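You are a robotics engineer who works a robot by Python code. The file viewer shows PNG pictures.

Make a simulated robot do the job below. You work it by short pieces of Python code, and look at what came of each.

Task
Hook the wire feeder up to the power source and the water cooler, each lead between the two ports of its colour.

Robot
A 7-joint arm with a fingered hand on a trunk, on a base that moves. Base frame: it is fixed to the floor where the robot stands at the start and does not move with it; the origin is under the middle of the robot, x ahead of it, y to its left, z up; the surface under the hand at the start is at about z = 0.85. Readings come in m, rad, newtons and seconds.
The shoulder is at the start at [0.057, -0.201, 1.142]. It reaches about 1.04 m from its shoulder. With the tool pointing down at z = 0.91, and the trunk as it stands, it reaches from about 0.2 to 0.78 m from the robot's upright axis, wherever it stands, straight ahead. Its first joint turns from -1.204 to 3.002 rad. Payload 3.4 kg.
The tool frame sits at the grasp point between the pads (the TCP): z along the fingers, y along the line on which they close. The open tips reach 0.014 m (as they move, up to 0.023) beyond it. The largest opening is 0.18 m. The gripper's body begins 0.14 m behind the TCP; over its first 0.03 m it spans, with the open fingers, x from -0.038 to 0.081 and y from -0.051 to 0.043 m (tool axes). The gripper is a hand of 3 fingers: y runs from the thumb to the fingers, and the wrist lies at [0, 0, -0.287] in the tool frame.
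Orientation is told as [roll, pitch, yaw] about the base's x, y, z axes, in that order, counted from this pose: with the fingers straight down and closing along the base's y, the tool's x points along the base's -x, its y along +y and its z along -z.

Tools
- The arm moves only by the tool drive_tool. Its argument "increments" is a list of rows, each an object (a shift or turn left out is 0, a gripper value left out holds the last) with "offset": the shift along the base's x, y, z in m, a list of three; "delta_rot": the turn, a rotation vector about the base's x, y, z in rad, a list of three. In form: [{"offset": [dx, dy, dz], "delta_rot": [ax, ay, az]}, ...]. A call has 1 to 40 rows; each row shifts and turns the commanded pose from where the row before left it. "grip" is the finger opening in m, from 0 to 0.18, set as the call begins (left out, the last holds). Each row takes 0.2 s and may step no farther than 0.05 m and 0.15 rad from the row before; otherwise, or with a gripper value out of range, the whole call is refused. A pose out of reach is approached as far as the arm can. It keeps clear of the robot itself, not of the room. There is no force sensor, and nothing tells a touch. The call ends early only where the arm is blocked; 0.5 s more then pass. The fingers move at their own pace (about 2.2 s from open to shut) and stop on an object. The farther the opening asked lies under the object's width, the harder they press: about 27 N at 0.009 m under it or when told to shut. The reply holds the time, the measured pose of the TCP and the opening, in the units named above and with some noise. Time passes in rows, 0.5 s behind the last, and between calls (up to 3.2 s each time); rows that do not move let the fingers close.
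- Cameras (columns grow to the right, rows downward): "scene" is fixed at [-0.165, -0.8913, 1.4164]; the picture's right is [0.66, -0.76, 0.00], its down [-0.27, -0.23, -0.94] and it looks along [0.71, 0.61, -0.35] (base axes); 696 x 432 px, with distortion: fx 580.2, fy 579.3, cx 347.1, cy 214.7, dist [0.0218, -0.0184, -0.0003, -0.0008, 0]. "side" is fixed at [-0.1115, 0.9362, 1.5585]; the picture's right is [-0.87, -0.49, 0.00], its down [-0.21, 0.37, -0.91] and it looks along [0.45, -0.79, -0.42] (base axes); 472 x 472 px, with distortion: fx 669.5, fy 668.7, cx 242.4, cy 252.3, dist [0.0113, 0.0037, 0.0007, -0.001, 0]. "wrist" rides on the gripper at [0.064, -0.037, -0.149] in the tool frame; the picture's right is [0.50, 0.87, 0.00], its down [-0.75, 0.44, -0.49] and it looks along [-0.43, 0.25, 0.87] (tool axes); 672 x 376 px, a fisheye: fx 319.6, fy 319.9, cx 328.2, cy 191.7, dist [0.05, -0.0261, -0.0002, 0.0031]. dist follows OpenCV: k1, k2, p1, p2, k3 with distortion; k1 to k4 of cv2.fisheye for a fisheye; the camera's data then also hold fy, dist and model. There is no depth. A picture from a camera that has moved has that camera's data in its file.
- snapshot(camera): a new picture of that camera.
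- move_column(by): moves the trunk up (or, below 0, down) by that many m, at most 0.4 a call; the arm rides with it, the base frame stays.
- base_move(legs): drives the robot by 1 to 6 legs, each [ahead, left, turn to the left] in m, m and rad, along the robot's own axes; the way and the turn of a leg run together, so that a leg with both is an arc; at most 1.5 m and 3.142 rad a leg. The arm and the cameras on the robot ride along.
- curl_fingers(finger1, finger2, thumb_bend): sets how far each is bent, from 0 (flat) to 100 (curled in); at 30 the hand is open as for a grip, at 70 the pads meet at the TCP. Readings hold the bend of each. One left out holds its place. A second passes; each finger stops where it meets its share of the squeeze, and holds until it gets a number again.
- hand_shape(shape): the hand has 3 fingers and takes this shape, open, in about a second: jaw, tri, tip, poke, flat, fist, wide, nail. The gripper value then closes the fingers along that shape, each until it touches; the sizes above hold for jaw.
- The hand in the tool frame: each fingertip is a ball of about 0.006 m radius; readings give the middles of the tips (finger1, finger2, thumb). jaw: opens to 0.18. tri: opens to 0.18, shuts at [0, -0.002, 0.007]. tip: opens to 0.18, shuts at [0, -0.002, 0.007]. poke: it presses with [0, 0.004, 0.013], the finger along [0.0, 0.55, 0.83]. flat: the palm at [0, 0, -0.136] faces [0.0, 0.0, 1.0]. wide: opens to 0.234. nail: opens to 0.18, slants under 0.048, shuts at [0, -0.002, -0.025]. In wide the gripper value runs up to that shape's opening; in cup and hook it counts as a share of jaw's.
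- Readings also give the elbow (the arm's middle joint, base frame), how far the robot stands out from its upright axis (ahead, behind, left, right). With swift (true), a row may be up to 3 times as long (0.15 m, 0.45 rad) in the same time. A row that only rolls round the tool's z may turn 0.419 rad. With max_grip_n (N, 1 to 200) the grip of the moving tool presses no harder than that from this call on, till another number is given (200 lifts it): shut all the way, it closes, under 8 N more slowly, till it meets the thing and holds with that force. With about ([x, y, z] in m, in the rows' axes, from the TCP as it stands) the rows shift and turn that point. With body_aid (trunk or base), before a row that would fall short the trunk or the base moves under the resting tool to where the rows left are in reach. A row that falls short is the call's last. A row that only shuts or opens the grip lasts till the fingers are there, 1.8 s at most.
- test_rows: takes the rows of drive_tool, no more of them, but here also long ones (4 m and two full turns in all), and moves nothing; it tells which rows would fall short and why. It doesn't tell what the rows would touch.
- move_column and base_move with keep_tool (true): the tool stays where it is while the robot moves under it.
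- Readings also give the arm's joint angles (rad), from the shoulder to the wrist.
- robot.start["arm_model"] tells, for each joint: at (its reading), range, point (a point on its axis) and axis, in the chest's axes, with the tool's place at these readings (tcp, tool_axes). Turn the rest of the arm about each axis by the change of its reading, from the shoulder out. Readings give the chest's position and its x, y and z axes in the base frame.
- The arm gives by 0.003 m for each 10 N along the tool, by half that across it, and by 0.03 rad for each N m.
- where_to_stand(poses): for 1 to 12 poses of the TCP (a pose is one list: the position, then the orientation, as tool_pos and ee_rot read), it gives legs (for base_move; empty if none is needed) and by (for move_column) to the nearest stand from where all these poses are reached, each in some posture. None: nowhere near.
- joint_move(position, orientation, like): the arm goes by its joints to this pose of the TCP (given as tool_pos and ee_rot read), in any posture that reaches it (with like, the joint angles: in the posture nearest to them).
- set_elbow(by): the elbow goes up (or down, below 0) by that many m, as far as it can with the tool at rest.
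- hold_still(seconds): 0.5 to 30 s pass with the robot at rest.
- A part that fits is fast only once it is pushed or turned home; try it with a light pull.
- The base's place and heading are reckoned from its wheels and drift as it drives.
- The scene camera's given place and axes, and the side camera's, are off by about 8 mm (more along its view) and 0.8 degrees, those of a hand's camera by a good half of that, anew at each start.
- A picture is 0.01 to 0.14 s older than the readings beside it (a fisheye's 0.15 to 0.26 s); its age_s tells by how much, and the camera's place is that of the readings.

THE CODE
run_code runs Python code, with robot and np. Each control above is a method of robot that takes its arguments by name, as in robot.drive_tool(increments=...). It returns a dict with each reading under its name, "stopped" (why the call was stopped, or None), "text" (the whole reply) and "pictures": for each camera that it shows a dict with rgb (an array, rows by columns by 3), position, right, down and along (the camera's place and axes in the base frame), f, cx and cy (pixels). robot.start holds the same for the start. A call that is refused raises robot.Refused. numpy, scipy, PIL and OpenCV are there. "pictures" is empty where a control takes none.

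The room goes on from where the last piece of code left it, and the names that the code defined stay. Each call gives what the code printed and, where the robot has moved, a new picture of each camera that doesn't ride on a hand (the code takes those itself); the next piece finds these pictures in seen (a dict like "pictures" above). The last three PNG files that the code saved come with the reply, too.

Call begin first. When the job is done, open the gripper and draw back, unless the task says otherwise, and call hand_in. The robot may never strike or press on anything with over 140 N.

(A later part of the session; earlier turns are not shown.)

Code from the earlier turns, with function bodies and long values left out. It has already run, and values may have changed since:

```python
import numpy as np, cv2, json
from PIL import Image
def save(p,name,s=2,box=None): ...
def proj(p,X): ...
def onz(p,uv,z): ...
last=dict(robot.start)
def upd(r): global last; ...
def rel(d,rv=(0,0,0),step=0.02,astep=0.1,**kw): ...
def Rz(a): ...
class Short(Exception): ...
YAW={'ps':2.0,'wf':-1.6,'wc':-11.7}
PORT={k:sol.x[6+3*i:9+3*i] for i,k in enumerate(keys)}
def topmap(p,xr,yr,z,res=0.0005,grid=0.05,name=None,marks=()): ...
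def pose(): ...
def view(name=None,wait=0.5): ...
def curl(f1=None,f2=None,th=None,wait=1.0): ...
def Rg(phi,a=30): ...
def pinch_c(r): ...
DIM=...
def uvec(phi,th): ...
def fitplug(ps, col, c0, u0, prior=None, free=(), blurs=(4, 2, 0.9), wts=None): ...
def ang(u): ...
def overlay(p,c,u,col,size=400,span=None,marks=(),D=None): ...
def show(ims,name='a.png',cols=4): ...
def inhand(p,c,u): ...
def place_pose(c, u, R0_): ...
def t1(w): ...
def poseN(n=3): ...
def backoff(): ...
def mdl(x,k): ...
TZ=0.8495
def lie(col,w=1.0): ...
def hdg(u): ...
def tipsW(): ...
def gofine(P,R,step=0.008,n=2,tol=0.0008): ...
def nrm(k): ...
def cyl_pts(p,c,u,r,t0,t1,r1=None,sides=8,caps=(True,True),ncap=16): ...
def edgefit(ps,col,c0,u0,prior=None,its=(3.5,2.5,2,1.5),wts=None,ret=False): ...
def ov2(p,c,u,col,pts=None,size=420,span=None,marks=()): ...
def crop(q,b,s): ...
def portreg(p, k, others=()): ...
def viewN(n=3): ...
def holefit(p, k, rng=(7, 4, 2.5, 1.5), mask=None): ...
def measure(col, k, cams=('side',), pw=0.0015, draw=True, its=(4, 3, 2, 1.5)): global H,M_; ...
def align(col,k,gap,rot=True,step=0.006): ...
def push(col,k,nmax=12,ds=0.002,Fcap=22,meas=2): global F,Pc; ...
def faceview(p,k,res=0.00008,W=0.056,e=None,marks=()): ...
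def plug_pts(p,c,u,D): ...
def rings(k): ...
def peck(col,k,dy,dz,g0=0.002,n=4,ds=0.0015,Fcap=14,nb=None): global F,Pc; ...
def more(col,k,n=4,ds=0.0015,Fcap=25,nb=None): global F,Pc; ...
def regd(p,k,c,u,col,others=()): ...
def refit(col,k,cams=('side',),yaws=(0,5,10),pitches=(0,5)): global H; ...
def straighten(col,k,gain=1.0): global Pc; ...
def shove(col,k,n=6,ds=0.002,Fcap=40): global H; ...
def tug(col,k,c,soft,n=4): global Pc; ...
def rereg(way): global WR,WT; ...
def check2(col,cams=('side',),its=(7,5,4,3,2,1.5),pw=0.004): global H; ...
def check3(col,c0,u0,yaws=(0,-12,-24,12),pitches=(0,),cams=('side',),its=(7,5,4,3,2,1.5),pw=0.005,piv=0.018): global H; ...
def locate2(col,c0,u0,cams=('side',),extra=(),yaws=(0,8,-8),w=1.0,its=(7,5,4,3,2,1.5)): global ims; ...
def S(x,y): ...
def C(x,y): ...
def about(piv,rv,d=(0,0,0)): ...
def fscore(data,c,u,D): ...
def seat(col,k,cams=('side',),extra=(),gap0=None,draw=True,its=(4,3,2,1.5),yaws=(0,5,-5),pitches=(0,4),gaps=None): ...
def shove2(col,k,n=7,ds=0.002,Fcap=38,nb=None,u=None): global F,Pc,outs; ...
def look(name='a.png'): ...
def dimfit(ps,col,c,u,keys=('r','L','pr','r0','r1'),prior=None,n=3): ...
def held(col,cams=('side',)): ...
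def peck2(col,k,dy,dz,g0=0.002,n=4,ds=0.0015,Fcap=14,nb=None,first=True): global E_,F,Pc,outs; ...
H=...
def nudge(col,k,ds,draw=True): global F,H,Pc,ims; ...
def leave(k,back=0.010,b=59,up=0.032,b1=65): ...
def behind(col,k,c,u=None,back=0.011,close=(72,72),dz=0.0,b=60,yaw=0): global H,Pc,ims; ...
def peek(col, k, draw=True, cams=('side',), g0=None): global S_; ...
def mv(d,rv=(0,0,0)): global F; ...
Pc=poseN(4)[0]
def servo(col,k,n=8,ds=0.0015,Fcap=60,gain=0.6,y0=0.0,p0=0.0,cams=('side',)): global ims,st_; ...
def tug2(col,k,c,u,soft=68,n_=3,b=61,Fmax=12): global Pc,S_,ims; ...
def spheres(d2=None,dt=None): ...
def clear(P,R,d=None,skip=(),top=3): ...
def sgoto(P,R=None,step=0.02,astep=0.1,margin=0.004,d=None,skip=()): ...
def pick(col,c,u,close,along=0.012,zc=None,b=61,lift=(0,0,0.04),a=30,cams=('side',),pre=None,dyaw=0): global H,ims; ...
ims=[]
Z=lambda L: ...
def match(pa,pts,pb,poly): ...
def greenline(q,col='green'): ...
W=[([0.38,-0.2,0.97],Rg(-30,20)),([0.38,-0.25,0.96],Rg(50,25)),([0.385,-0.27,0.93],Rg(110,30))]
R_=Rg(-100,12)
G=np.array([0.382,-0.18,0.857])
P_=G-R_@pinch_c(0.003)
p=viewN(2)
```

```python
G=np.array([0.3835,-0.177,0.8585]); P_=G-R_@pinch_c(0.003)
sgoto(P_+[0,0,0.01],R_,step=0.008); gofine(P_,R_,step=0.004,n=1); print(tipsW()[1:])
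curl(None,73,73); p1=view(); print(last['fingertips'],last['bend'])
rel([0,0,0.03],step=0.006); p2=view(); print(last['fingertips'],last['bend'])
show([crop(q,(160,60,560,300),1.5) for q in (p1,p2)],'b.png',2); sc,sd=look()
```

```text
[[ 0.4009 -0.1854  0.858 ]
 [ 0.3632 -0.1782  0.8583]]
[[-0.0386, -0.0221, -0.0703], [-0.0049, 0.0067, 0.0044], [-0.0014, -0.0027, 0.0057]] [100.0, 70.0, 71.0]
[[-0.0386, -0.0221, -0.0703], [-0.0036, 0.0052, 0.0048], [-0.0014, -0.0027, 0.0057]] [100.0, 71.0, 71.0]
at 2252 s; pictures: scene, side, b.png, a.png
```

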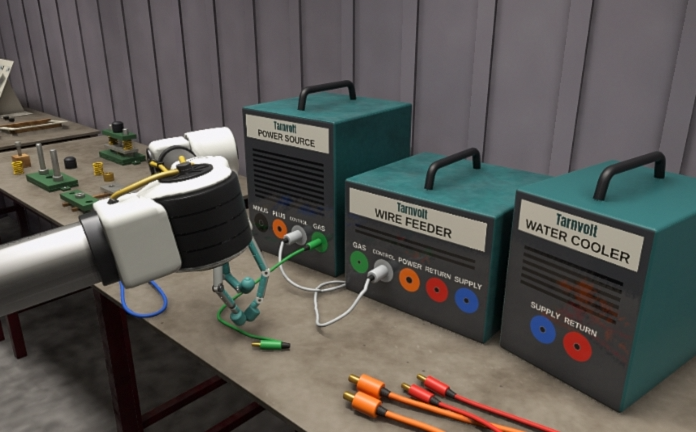

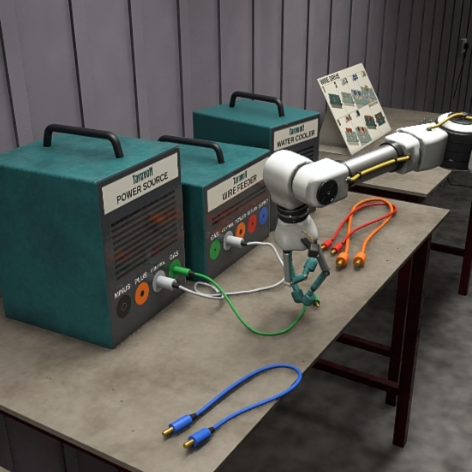

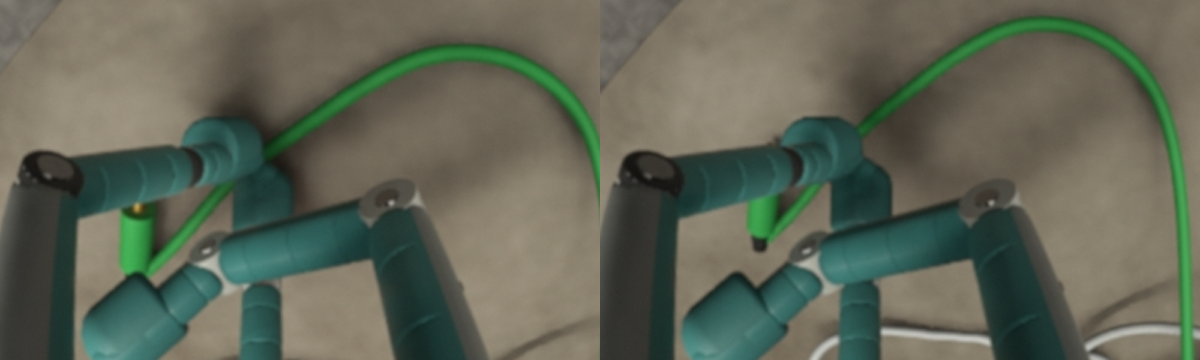

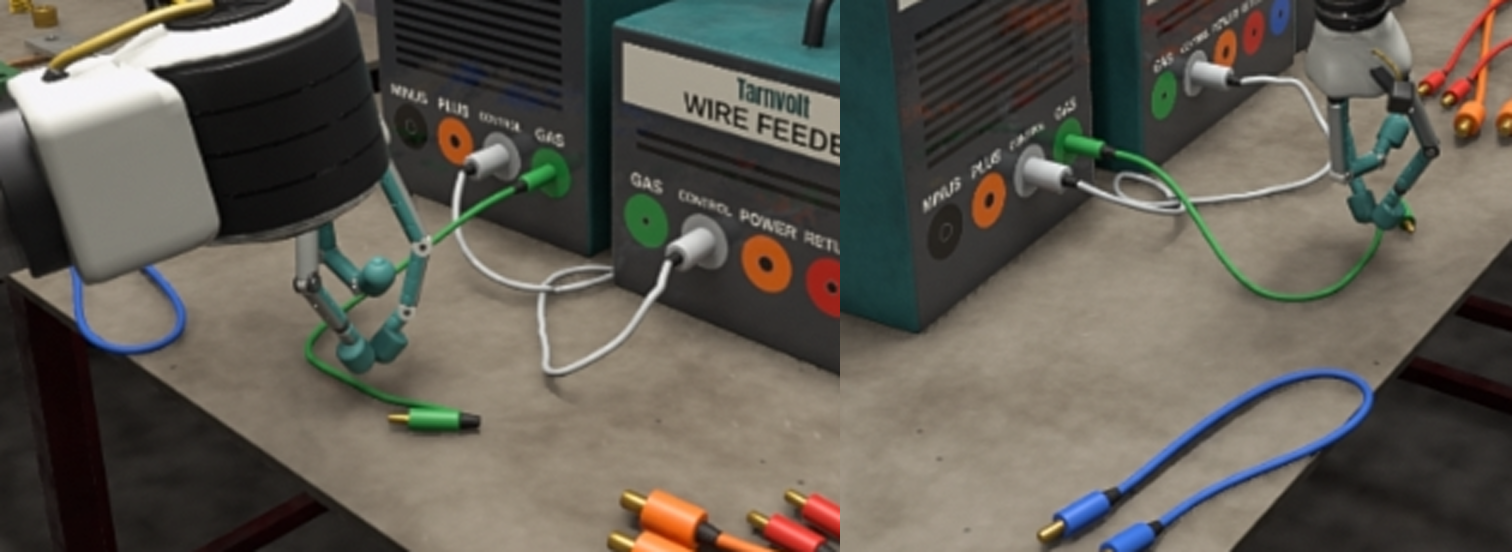

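```python
curl(None,61,61,wait=0.5); rel([0,0,0.02],step=0.008)
sgoto([0.375,-0.22,0.915],Rg(-67,12),step=0.012)
p=viewN(2); c,u,_=fitplug([p],'green',np.array([0.392,-0.258,TZ+0.0076]),uvec(np.radians(127),0),prior=lie('green',2)); print(c,ang(u))
R_=Rg(hdg(u)-180-10,12); G=c+u*0.020; G[2]=0.861; P_=G-R_@pinch_c(0.0076)
piv=c-u*0.014; WW=[]
for dd in (40,80,120,150):
    Rr=Rz(dd); WW.append((piv+Rr@(P_-piv)+[0,0,0.012],Rr@R_))
print(t1([(P_,R_)]+WW)); show([overlay(p,c,u,'green',500)],'a.png'); save(p,'b.png',1.5)
```

```text
[ 0.4005 -0.2528  0.8571] [130.1  -0. ]
every row is in reach
at 2257 s; pictures: scene, side, a.png, b.png
```

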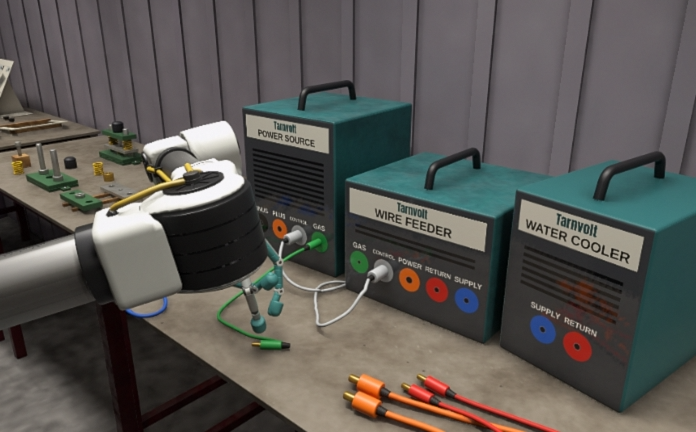

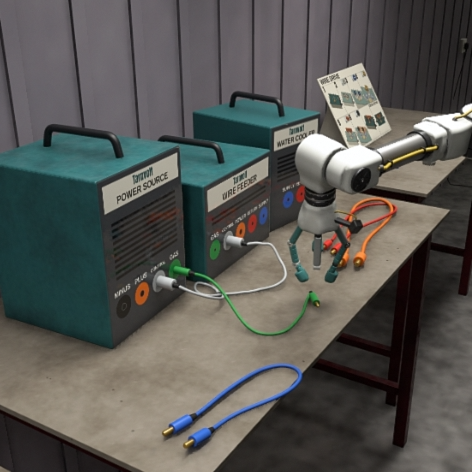

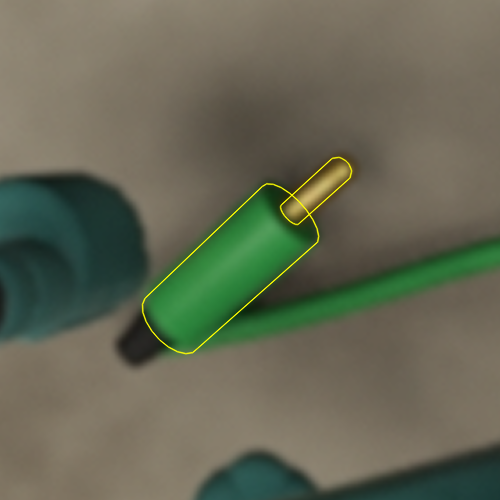

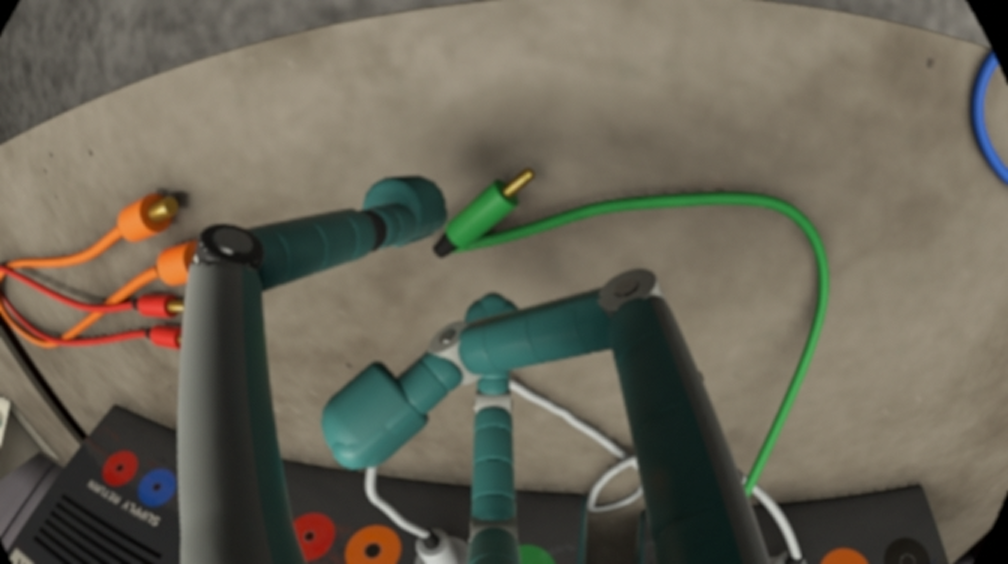

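```python
sgoto(P_+[0,0,0.012],R_,step=0.008); gofine(P_,R_,step=0.004,n=1)
curl(None,66,66,wait=0.5); curl(None,72,72); p1=view(); print(last['fingertips'],last['bend'])
rel([0,0,0.012],step=0.006)
for w in WW: sgoto(w[0]+[-0.005,0,0],w[1],step=0.01,astep=0.1)
p2=view(); print(last['fingertips'])
rel([0,0,0.8615-tipsW()[1:,2].min()],step=0.005); curl(None,65,65,wait=0.5); curl(None,60,60,wait=0.5); rel([0,0,0.05],step=0.008); p3=view()
show([crop(q,(160,60,560,300),1.3) for q in (p1,p2,p3)],'b.png',3); sc,sd=look()
```

```text
[[-0.0386, -0.0221, -0.0703], [-0.0123, 0.0115, 0.0079], [0.0003, -0.009, 0.0093]] [100.0, 66.0, 70.0]
[[-0.0386, -0.0221, -0.0703], [-0.0102, 0.011, 0.0062], [-0.0001, -0.01, 0.0088]]
at 2280 s; pictures: scene, side, b.png, a.png
```

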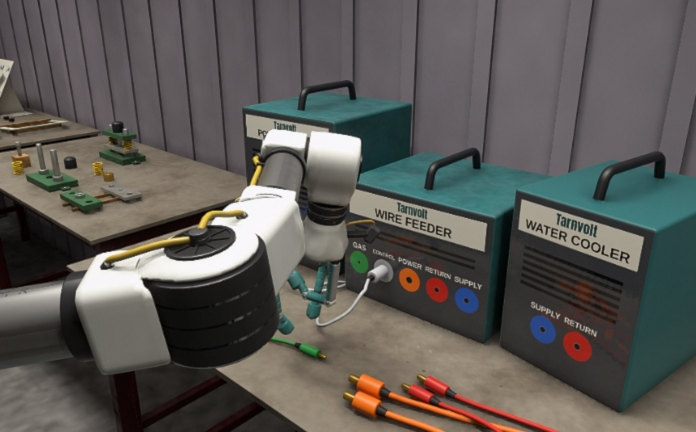

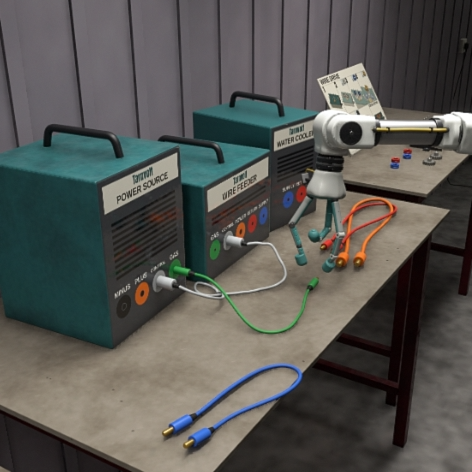

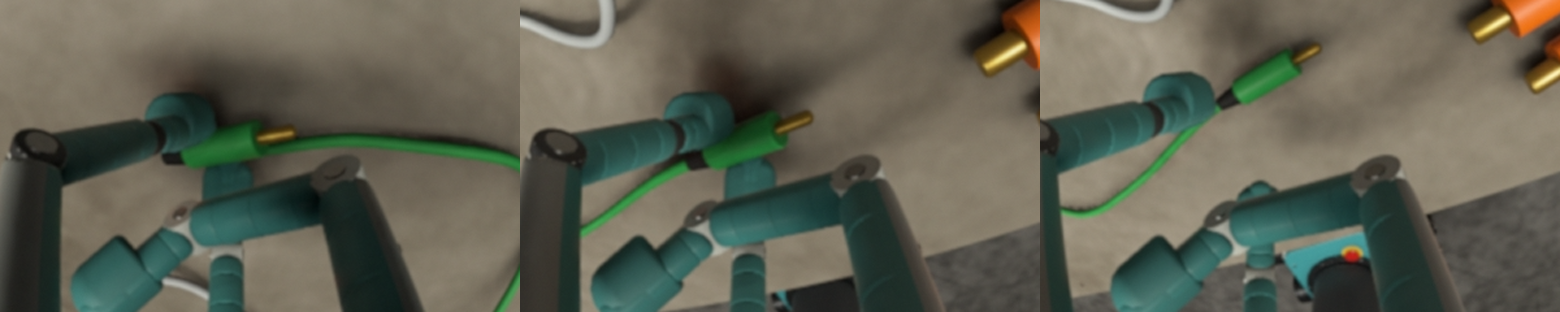

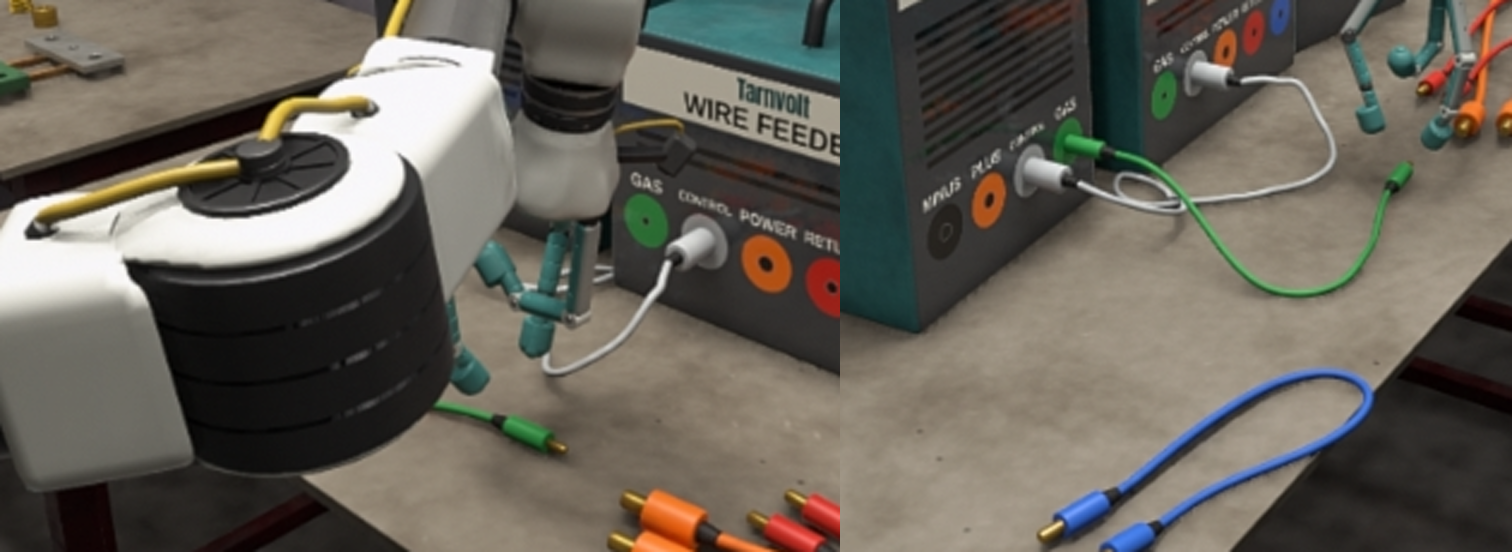

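```python
_held=held
def held(col,cams=('side',),minsc=40):
    T=np.array(last['fingertips']); gap=np.linalg.norm(T[1]-T[2])
    if gap<2*DIM[col]['r']+0.004: raise Short('plug lost? tip gap %.4f'%gap)
    H0=H; p,c,u=_held(col,cams)
    c_,u_,data=edgefit([p],col,c,u,prior=lambda cc,uu:np.r_[(cc-c)/0.0005,(uu-u)/0.02],its=(1.5,),ret=True); s_=fscore(data,c,u,DIM[col])
    if s_<18: show(ims[-2:],'a.png',2); raise Short('poor fit %d'%s_)
    return p,c,u
a=onz(p3,np.array([160+(1235-1040)/1.3,60+95/1.3]),TZ+0.0076); b=onz(p3,np.array([160+(1296-1040)/1.3,60+62/1.3]),TZ+0.0076); u0=(b-a)/np.linalg.norm(b-a)
c,u,_=fitplug([p3],'green',a,u0,prior=lie('green',2)); print(c,ang(u))
sgoto([0.40,-0.28,0.96],Rg(10,20),step=0.02,astep=0.14); sgoto([0.405,-0.28,0.93],Rg(hdg(u)-8,30),step=0.02,astep=0.14)
p,c,u=pick('green',c,u,(74,73),along=0.013,pre=(66,66),b=60,dyaw=-8,lift=(0,0,0.045))
```

```text
[ 0.4166 -0.2837  0.8571] [-84.3  -0.1]
near fit [0.5 1.3 0. ] [-85.1   1.2]
tips [[0.4439, -0.2998, 0.8636], [0.3937, -0.2994, 0.8622]]
closed [[-10.0, 11.0, 9.0], [-1.0, -10.0, 8.0]] [100.0, 66.0, 69.0]
mask fit [ 0.4208 -0.2784  0.8994] [-85.7   2.9]
0 0 71 [ 0.4222 -0.2813  0.8962] [-85.8   4. ]
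0 6 71 [ 0.4223 -0.2816  0.8959] [-85.9   4.3]
0 -6 71 [ 0.422  -0.281   0.8965] [-85.6   3.7]
score 71 c [ 0.4222 -0.2813  0.8962] ang [-85.8   4. ] hand [4.2 6.1 6.6] [-0.831 -0.341  0.439] tips [[-10.0, 11.0, 9.0], [-1.0, -10.0, 8.0]] [100.0, 66.0, 69.0]
along 0.0102
at 2301 s; pictures: scene, side, a.png, b.png
```

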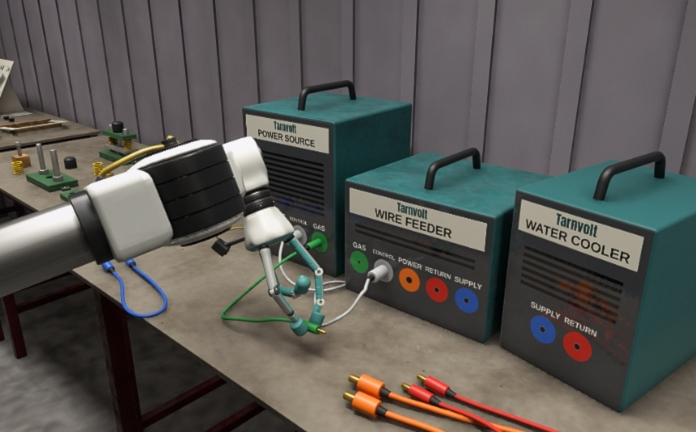

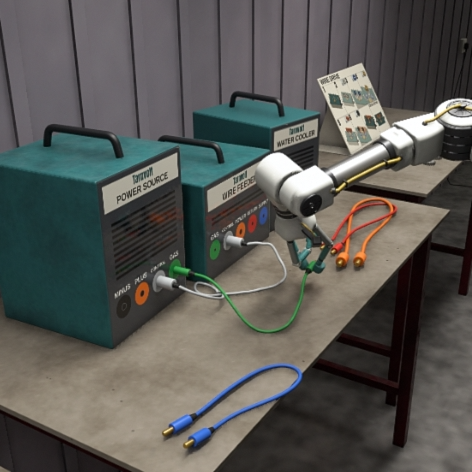

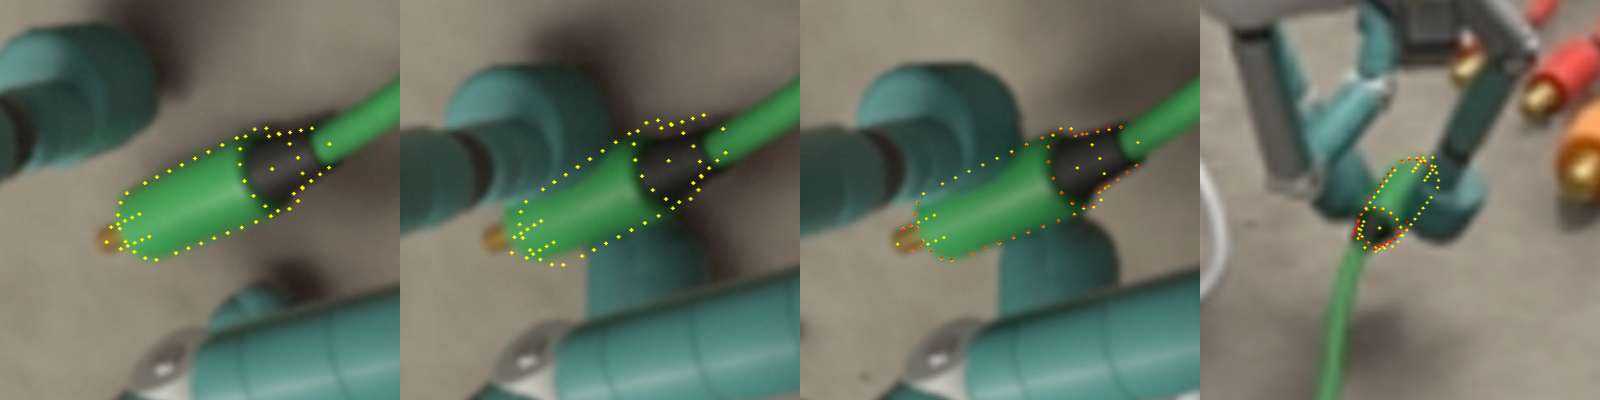

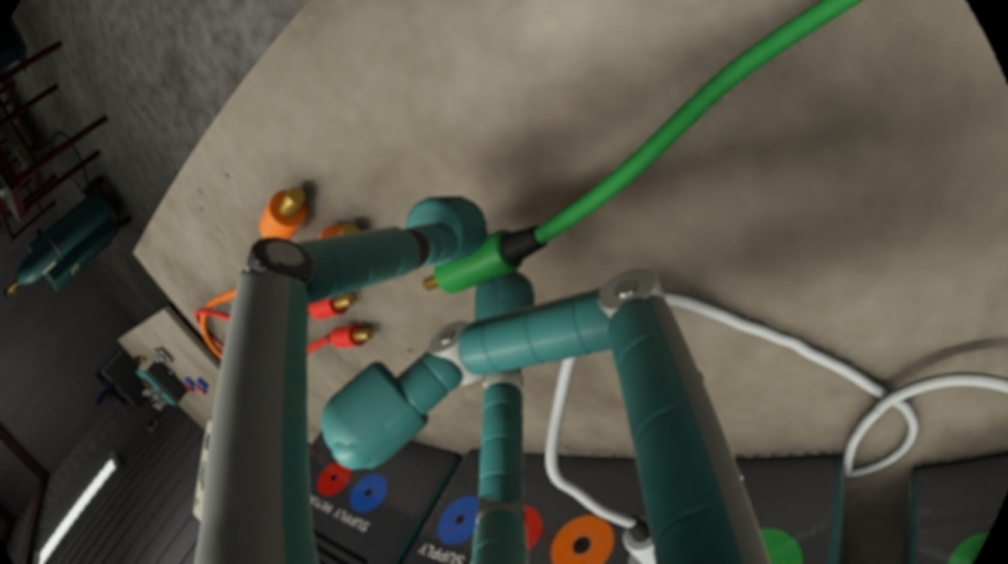

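```python
col,k='green','wf_gas'; D=DIM[col]; n=nrm(k)
def standoff(col,k,gap=0.035,yaw=-8,cams=('side',)):
    global ims
    D=DIM[col]; n=nrm(k); ims=[]; p,c,u=held(col,cams)
    P_,R_=place_pose(PORT[k]-n*(D['L']+D['pL']+gap),n,Rg(YAW[k[:2]]+yaw,30)); tilt=np.degrees(np.arccos(-R_[2,2])); print('tilt',tilt.round(1),clear(P_+n*(gap+D['pL']-0.006),R_))
    if not 17<tilt<42: raise Short('tilt')
    sgoto(P_,R_,step=0.01,astep=0.08); ims=[]; measure(col,k,cams=cams)
sgoto([0.45,-0.255,0.94],Rg(-55,30),step=0.012,astep=0.08)
sgoto([0.50,-0.23,0.94],Rg(-10,30),step=0.012,astep=0.08)
standoff(col,k)
align(col,k,0.015); measure(col,k)
align(col,k,0.006); measure(col,k)
show(ims,'a.png',4); show([faceview(M_['p'],k,res=0.00008,W=0.04,e=holefit(M_['p'],k)[0])],'c.png'); save(M_['p'],'b.png',1.5)
```

```text
goto err [0.0019 0.002  0.0018] 0.003 None
mask fit [ 0.4939 -0.2284  0.9339] [-4.7  6.4]
0 0 80 [ 0.4964 -0.2276  0.9309] [-4.4  6.9]
0 6 80 [ 0.4964 -0.2276  0.9309] [-4.5  7. ]
0 -6 80 [ 0.4964 -0.2276  0.9309] [-4.4  6.8]
score 80 c [ 0.4964 -0.2276  0.9309] ang [-4.4  6.9] hand [4.2 6.5 7.1] [-0.838 -0.38   0.391] tips [[-10.0, 11.0, 9.0], [-1.0, -10.0, 8.0]] [100.0, 66.0, 69.0]
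tilt 23.2 [(0.0016, 'f2k', 'wf'), (0.0016, 'f2u', 'wf'), (0.0036, 'f2m', 'wf')]
gap 36.4 dy 1.0 dz 0.7 yaw 0.6 pitch -1.1 | hand [5.  5.9 5.1] off [ 0.4 -0.2  0.4] [([-0.8, 0.3], 39), ([-0.3, 0.0], 1)]
gap 15.5 dy -0.4 dz -1.2 yaw 0.4 pitch -0.0 | hand [5.6 5.7 4. ] off [ 0.3 -0.9  0. ] [([-1.1, -0.8], 37), ([-0.4, 0.1], 1)]
gap 6.6 dy 0.3 dz 0.9 yaw -0.1 pitch -0.3 | hand [5.9 5.7 3.6] off [ 0.5 -1.5 -0. ] [([-1.9, -1.6], 25), ([-0.3, 0.3], 2)]
at 2313 s; pictures: scene, side, a.png, c.png, b.png
```

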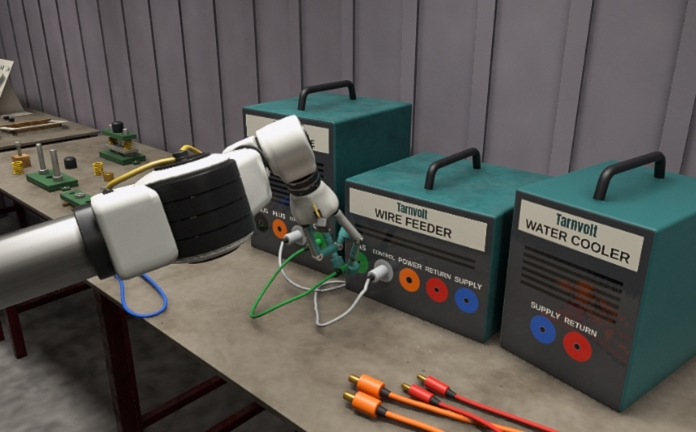

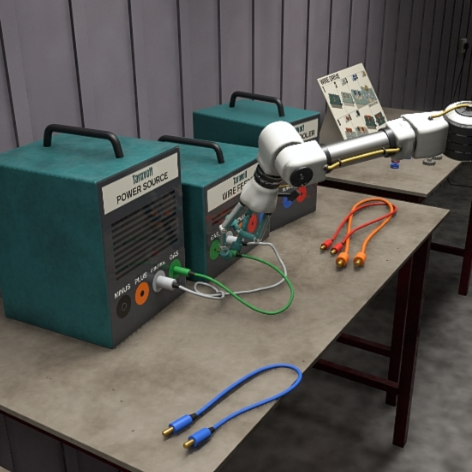

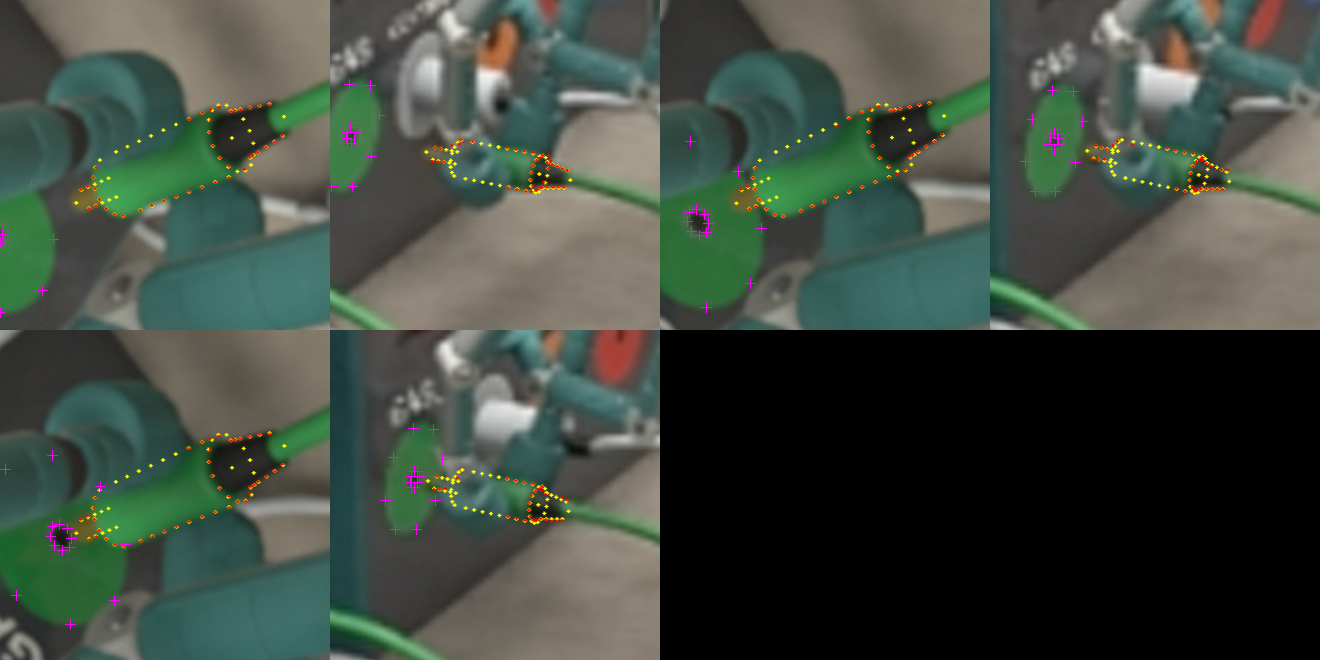

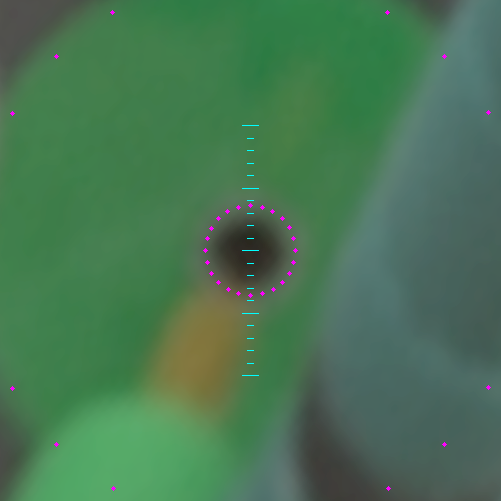

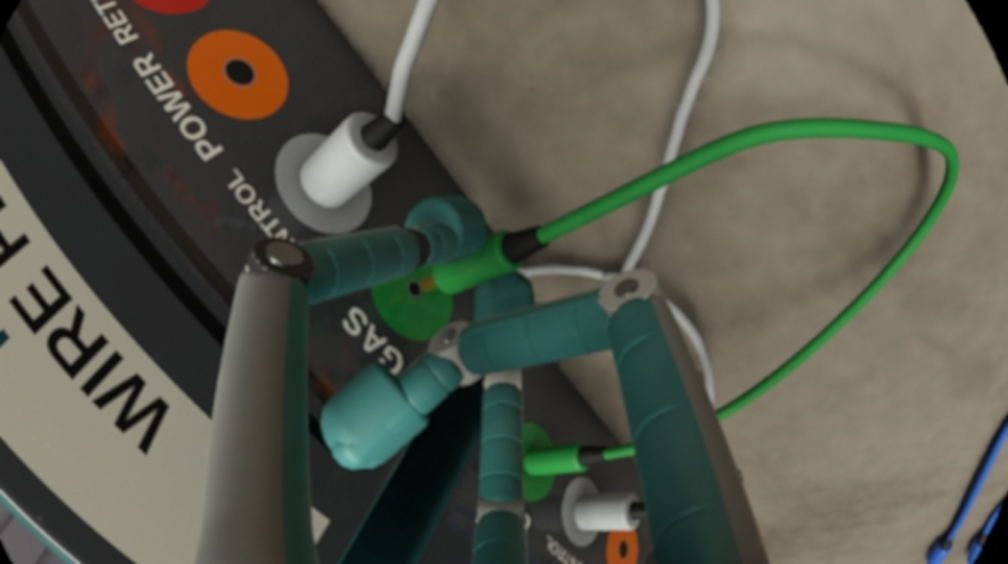

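```python
peck2(col,k,0,0.0005,n=7,Fcap=16); ims=[]; measure(col,k,pw=0.003); show([cv2.resize(i,(450,450)) for i in ims],'b.png',4)
```

```text
cmd 0.0 moved 0.3 F [-2.  1. -0.] [[-10, 11, 9], [-1, -10, 8]] ([-0.1, -0.9], 21)
cmd 1.5 moved 2.7 F [-8. -2. -4.] [[-10, 11, 9], [-1, -10, 8]] ([0.1, -0.0], -20)
cmd 3.0 moved 3.4 F [-3. -2. -2.] [[-10, 11, 9], [-1, -10, 8]] ([1.0, -0.2], -20)
cmd 4.5 moved 5.0 F [-5. -0. -7.] [[-10, 11, 9], [-1, -10, 8]] ([-0.9, 0.2], -20)
cmd 6.0 moved 6.5 F [-3.  5. -2.] [[-10, 11, 9], [0, -9, 8]] ([-0.6, -0.8], -20)
cmd 7.5 moved 8.9 F [-9. -1. -4.] [[-10, 12, 8], [0, -9, 8]] ([-1.1, 1.7], -20)
cmd 9.0 moved 7.4 F [ 9. 10. -0.] [[-9, 12, 7], [0, -9, 8]] ([-0.6, -2.4], -19)
cmd 10.5 moved 10.4 F [-0.  8. -3.] [[-10, 12, 8], [0, -9, 8]] ([-2.0, -1.3], -19)
gap -6.0 dy -0.3 dz 2.0 yaw -1.0 pitch 1.3 | hand [6.5 6.9 4. ] off [ 0.6 -1.3  0.1] [([-1.9, -1.2], -19), (None, 0)]
at 2323 s; pictures: scene, side, a.png, b.png
```

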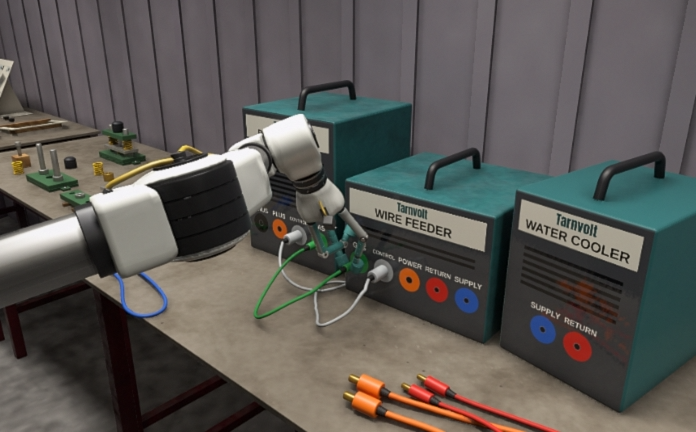

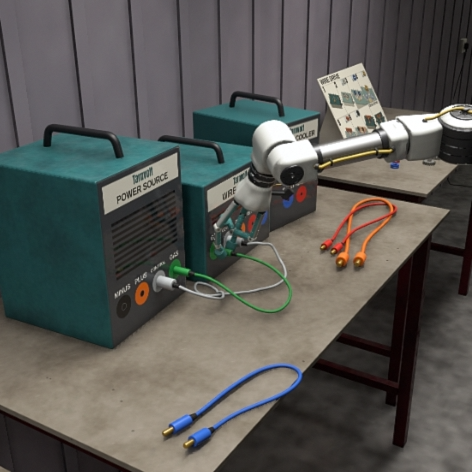

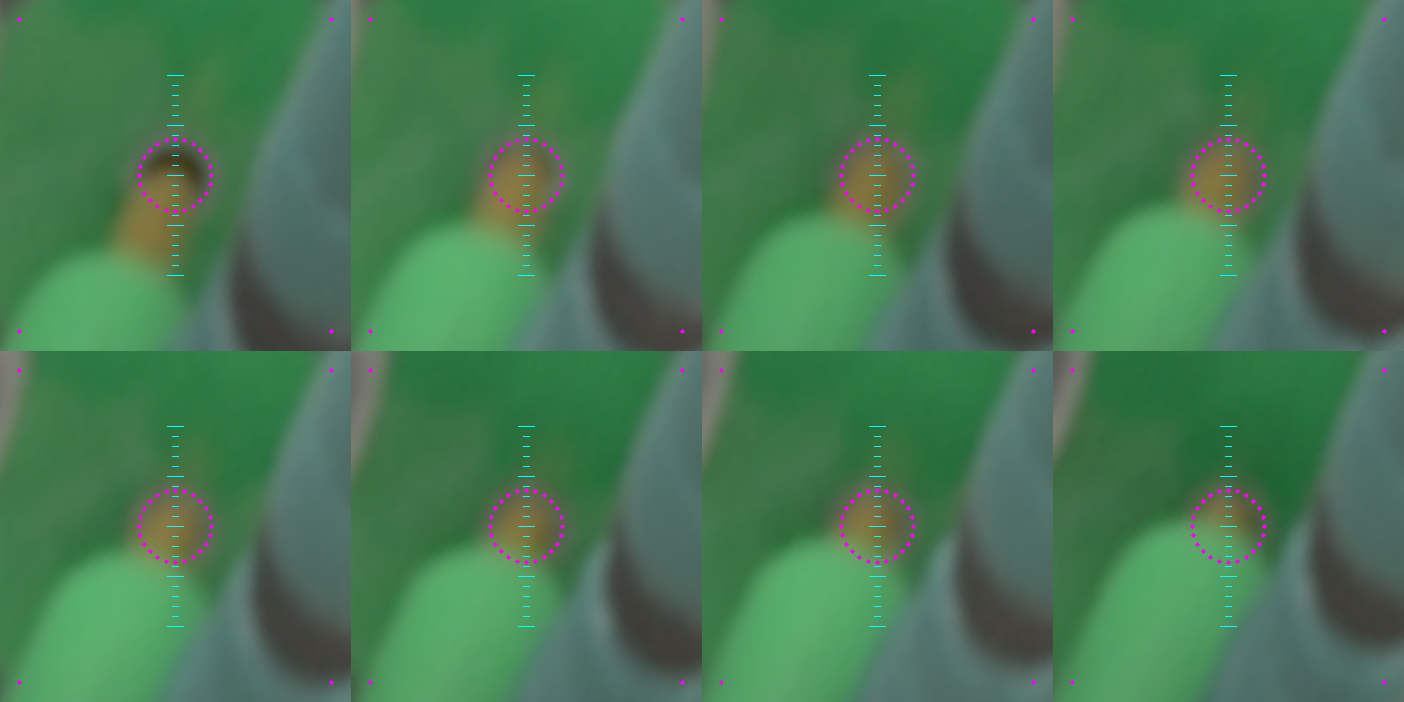

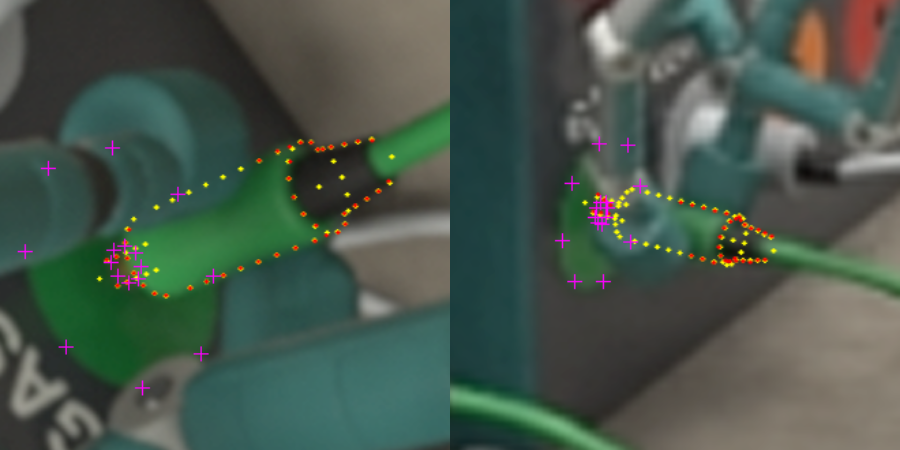

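```python
EXTREG={('side','wf'):np.array([-0.33,0.1]),('side','ps'):np.array([-0.1,0.1]),('scene','wf'):np.array([-0.5,-0.4])}
_regd=regd
def regd(p,k,c,u,col,others=()):
    q=_regd(p,k,c,u,col,others)
    if p['model']!='fisheye':
        key=('side' if p['position'][1]>0 else 'scene',k[:2])
        if key in EXTREG and q['reg'][1]<2:
            e=EXTREG[key]; q=dict(p); q['cx']=p['cx']+e[0]; q['cy']=p['cy']+e[1]; q['reg']=(e.round(1).tolist(),0)
        elif q['reg'][1]>=2 and key not in EXTREG: EXTREG[key]=np.array(q['reg'][0])
    return q
lf=np.cross([0,0,1.],n); S_=(M_['c'],M_['u']); ims=[]
for i in range(2):
    F,tp=about(tipsW()[1:].mean(0),-lf*np.radians(5),n*0.0007); print(F.round(),end=' '); peek(col,k)
print(clear(*pose()))
g=servo(col,k,n=9,Fcap=33)
```

```text
[ 0. -3.  2.] short 7.6 yaw -0.4 pitch 0.7 sc 60 [8.4, 8.2, 7.6]
[-7.  1. -6.] short 7.2 yaw 0.1 pitch 0.8 sc 59 [7.2, 7.0, 6.7]
[(0.0068, 'f2k', 'wf'), (0.0077, 'f2c', 'wf'), (0.014, 'f2m', 'wf')]
short 7.2 yaw -0.0 pitch 0.8 sc 58 [7.2, 7.1, 6.6]
d [0.3 0.3 0.1] F [ 1. -1. -2.] [[-9, 12, 7], [0, -9, 8]] short 7.5 yaw -0.4 pitch 0.7 sc 60 [7.5, 7.3, 6.3]
d [-0.7 -0.2 -0.1] F [14. -1.  4.] [[-9, 12, 7], [0, -9, 8]] short 7.9 yaw -0.4 pitch 1.5 sc 61 [7.9, 7.8, 6.9]
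d [ 1.9 -0.4  0.5] F [12.  1.  4.] [[-8, 12, 7], [0, -9, 8]] Traceback (most recent call last):
  File "code238", line 7, in servo
    mv(nn*adv+lf*lat[0]+np.array([0,0,lat[1]])); g,yw,pt=peek(col,k,cams=cams); Fn=F@nn
                                                         ~~~~^^^^^^^^^^^^^^^^^
  File "code228", line 11, in peek
    c,u,data=edgefit(ps,col,PORT[k]-u1*(D['L']+g),u1,prior=prior,its=(3,2,1.5),ret=True); res.append((fscore(data,c,u,D),c,u,data))
                                                                                                      ~~~~~~^^^^^^^^^^^^
  File "code200", line 1, in fscore
    def fscore(data,c,u,D): return sum(((abs(((proj(d[0],plug_pts(d[0],c,u,D)[0])-d[1])*d[2]).sum(1))<0.6)&d[3]).sum() for d in data)
                                   ~~~^^^^^^^^^^^^^^^^^^^^^^^^^^^^^^^^^^^^^^^^^^^^^^^^^^^^^^^^^^^^^^^^^^^^^^^^^^^^^^^^^^^^^^^^^^^^^^^
  File "code200", line 1, in <genexpr>
    def fscore(data,c,u,D): return sum(((abs(((proj(d[0],plug_pts(d[0],c,u,D)[0])-d[1])*d[2]).sum(1))<0.6)&d[3]).sum() for d in data)
                                               ~~~~~~~~~~~~~~~~~~~~~~~~~~~~~~~~~~^~~~~
ValueError: operands could not be broadcast together with shapes (60,2) (42,2)
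at 2331 s; pictures: scene, side
```

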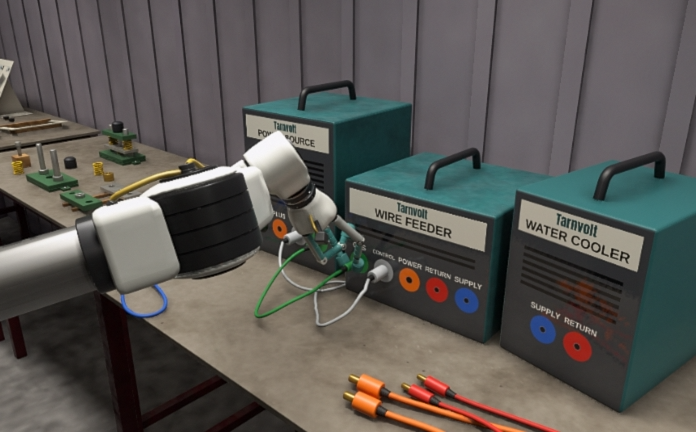

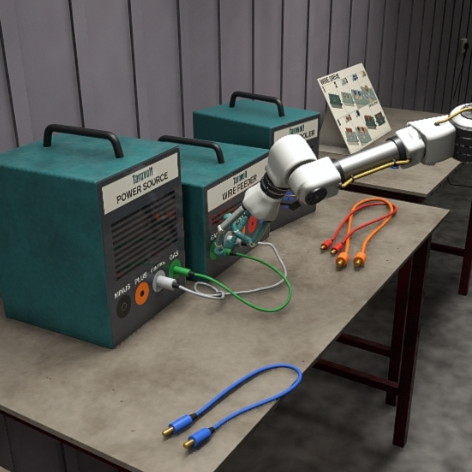

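```python
def fscore(data,c,u,D):
    s=0
    for d in data:
        P=plug_pts(d[0],c,u,D)[0]
        if len(P)!=len(d[1]): return 0
        s+=int(((abs(((proj(d[0],P)-d[1])*d[2]).sum(1))<0.6)&d[3]).sum())
    return s
g=servo(col,k,n=7,Fcap=33)
```

```text
short 6.8 yaw -0.6 pitch 0.5 sc 60 [7.1, 6.8, 6.5]
d [ 2.1 -0.4  0.9] F [8. 1. 0.] [[-6, 13, 7], [0, -9, 8]] short 6.4 yaw 0.3 pitch -0.1 sc 62 [6.6, 6.4, 6.0]
d [ 0.7  1.2 -0.6] F [13. -6.  4.] [[-6, 13, 7], [0, -9, 8]] short 6.1 yaw 0.4 pitch 0.1 sc 61 [6.4, 6.1, 5.2]
d [ 1.5 -1.9 -1.5] F [15.  8. 10.] [[-6, 13, 7], [0, -9, 8]] short 6.5 yaw 0.9 pitch 1.1 sc 60 [6.5, 6.2, 5.5]
d [ 2.4 -0.   0.1] F [16. 10.  6.] [[-5, 14, 5], [0, -9, 8]] short 6.1 yaw 1.3 pitch 1.0 sc 59 [6.1, 5.9, 5.5]
d [-0.2  1.9  0.9] F [25.  2.  8.] [[-4, 14, 6], [0, -9, 8]] short 5.9 yaw 0.5 pitch 0.4 sc 55 [13.3, 5.9, 5.4]
d [ 3.5 -1.   0.8] F [12. 11.  2.] [[-3, 14, 6], [0, -9, 8]] short 5.9 yaw 1.6 pitch -0.1 sc 57 [5.9, 5.6, 5.2]
d [0.2 0.8 1.2] F [18. 12. -1.] [[-1, 14, 5], [0, -9, 8]] short 5.7 yaw 1.1 pitch 0.2 sc 52 [13.8, 5.7, 5.1]
at 2342 s; pictures: scene, side, a.png
```

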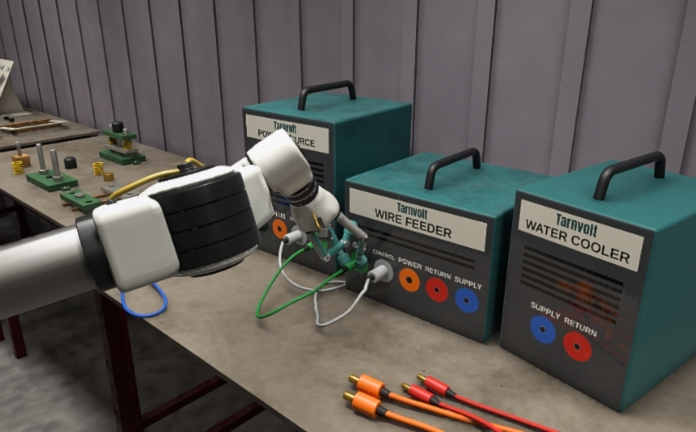

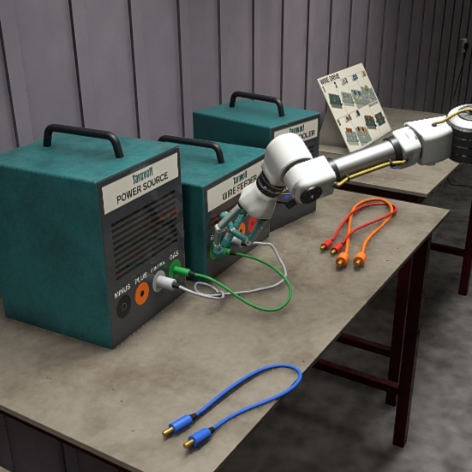

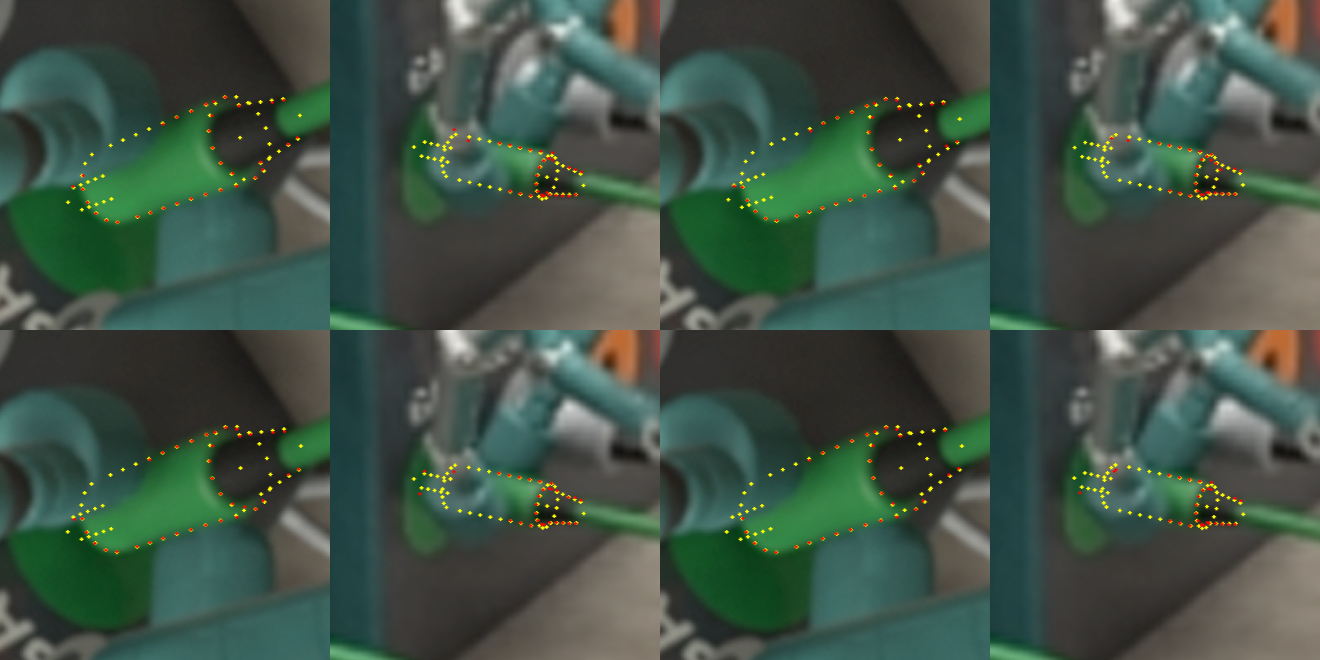

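```python
def leave(k,back=0.010,b=62,up=0.03):
    n=nrm(k); tp=poseN(3)[0]; rel((tp-Pc)*np.array([0.6,1,1]),step=0.004); bd=last['bend']
    curl(None,max(b,bd[1]-4),max(b,bd[2]-4),wait=0.5); 
    if min(last['bend'][1:])>b+1: curl(None,b+1,b+1,wait=0.5)
    rel(-n*back,step=0.004); curl(None,b,b,wait=0.5); print('leave',clear(*pose(),skip=(k,))); rel([0,0,up],step=0.008)
def behind(col,k,c,u=None,back=0.011,close=(73,72),dz=0.001,b=62,yaw=-10,cams=('side',)):
    global Pc,H,ims,S_
    n=nrm(k); u=n if u is None else u; R_=Rg(YAW[k[:2]]+yaw,30); G=c-u*back+[0,0,dz]; P_=G-R_@pinch_c(0.003)
    tp=pose()[0]; sgoto([P_[0],P_[1],max(tp[2],P_[2]+0.028)],R_,step=0.008,astep=0.08)
    curl(None,b,b,wait=0.5); print('behind',clear(P_,R_),clear(P_+n*0.012,R_,0.009))
    sgoto(P_+[0,0,0.012],R_,step=0.008,astep=0.08,margin=0.001); gofine(P_,R_,step=0.005,n=1)
    p=view(); H=inhand(p,c,u); ims=[]; measure(col,k,pw=0.003,cams=cams)
    p=M_['p']; d=(M_['c']-M_['u']*back+[0,0,dz])-R_@pinch_c(0.003)-p['tp']
    if 0.001<np.linalg.norm(d)<0.006: rel(d,step=0.004)
    curl(None,*close); Pc=poseN(4)[0]; S_=(M_['c'],M_['u']); print((np.array(last['fingertips'][1:])*1e3).round().tolist(),last['bend'],((tipsW()[1:]-M_['c'])*1e3).round(1).tolist())
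leave(k,back=0.012); c,u,g=seat(col,k,gap0=0.007,yaws=(0,3),pitches=(2,5))
```

```text
leave [(-0.0021, 'f2k', 'wf'), (-0.0014, 'f2c', 'wf'), (0.0069, 'f2m', 'wf')]
wf_gas body to face 6.4 mm, yaw 0.9 pitch 2.1 score 83 [(83, np.float64(6.4)), (82, np.float64(6.3)), (83, np.float64(6.4)), (83, np.float64(6.4))] [([0.8, -0.0], 17), ([-0.3, 0.1], 0)]
at 2350 s; pictures: scene, side, a.png
```

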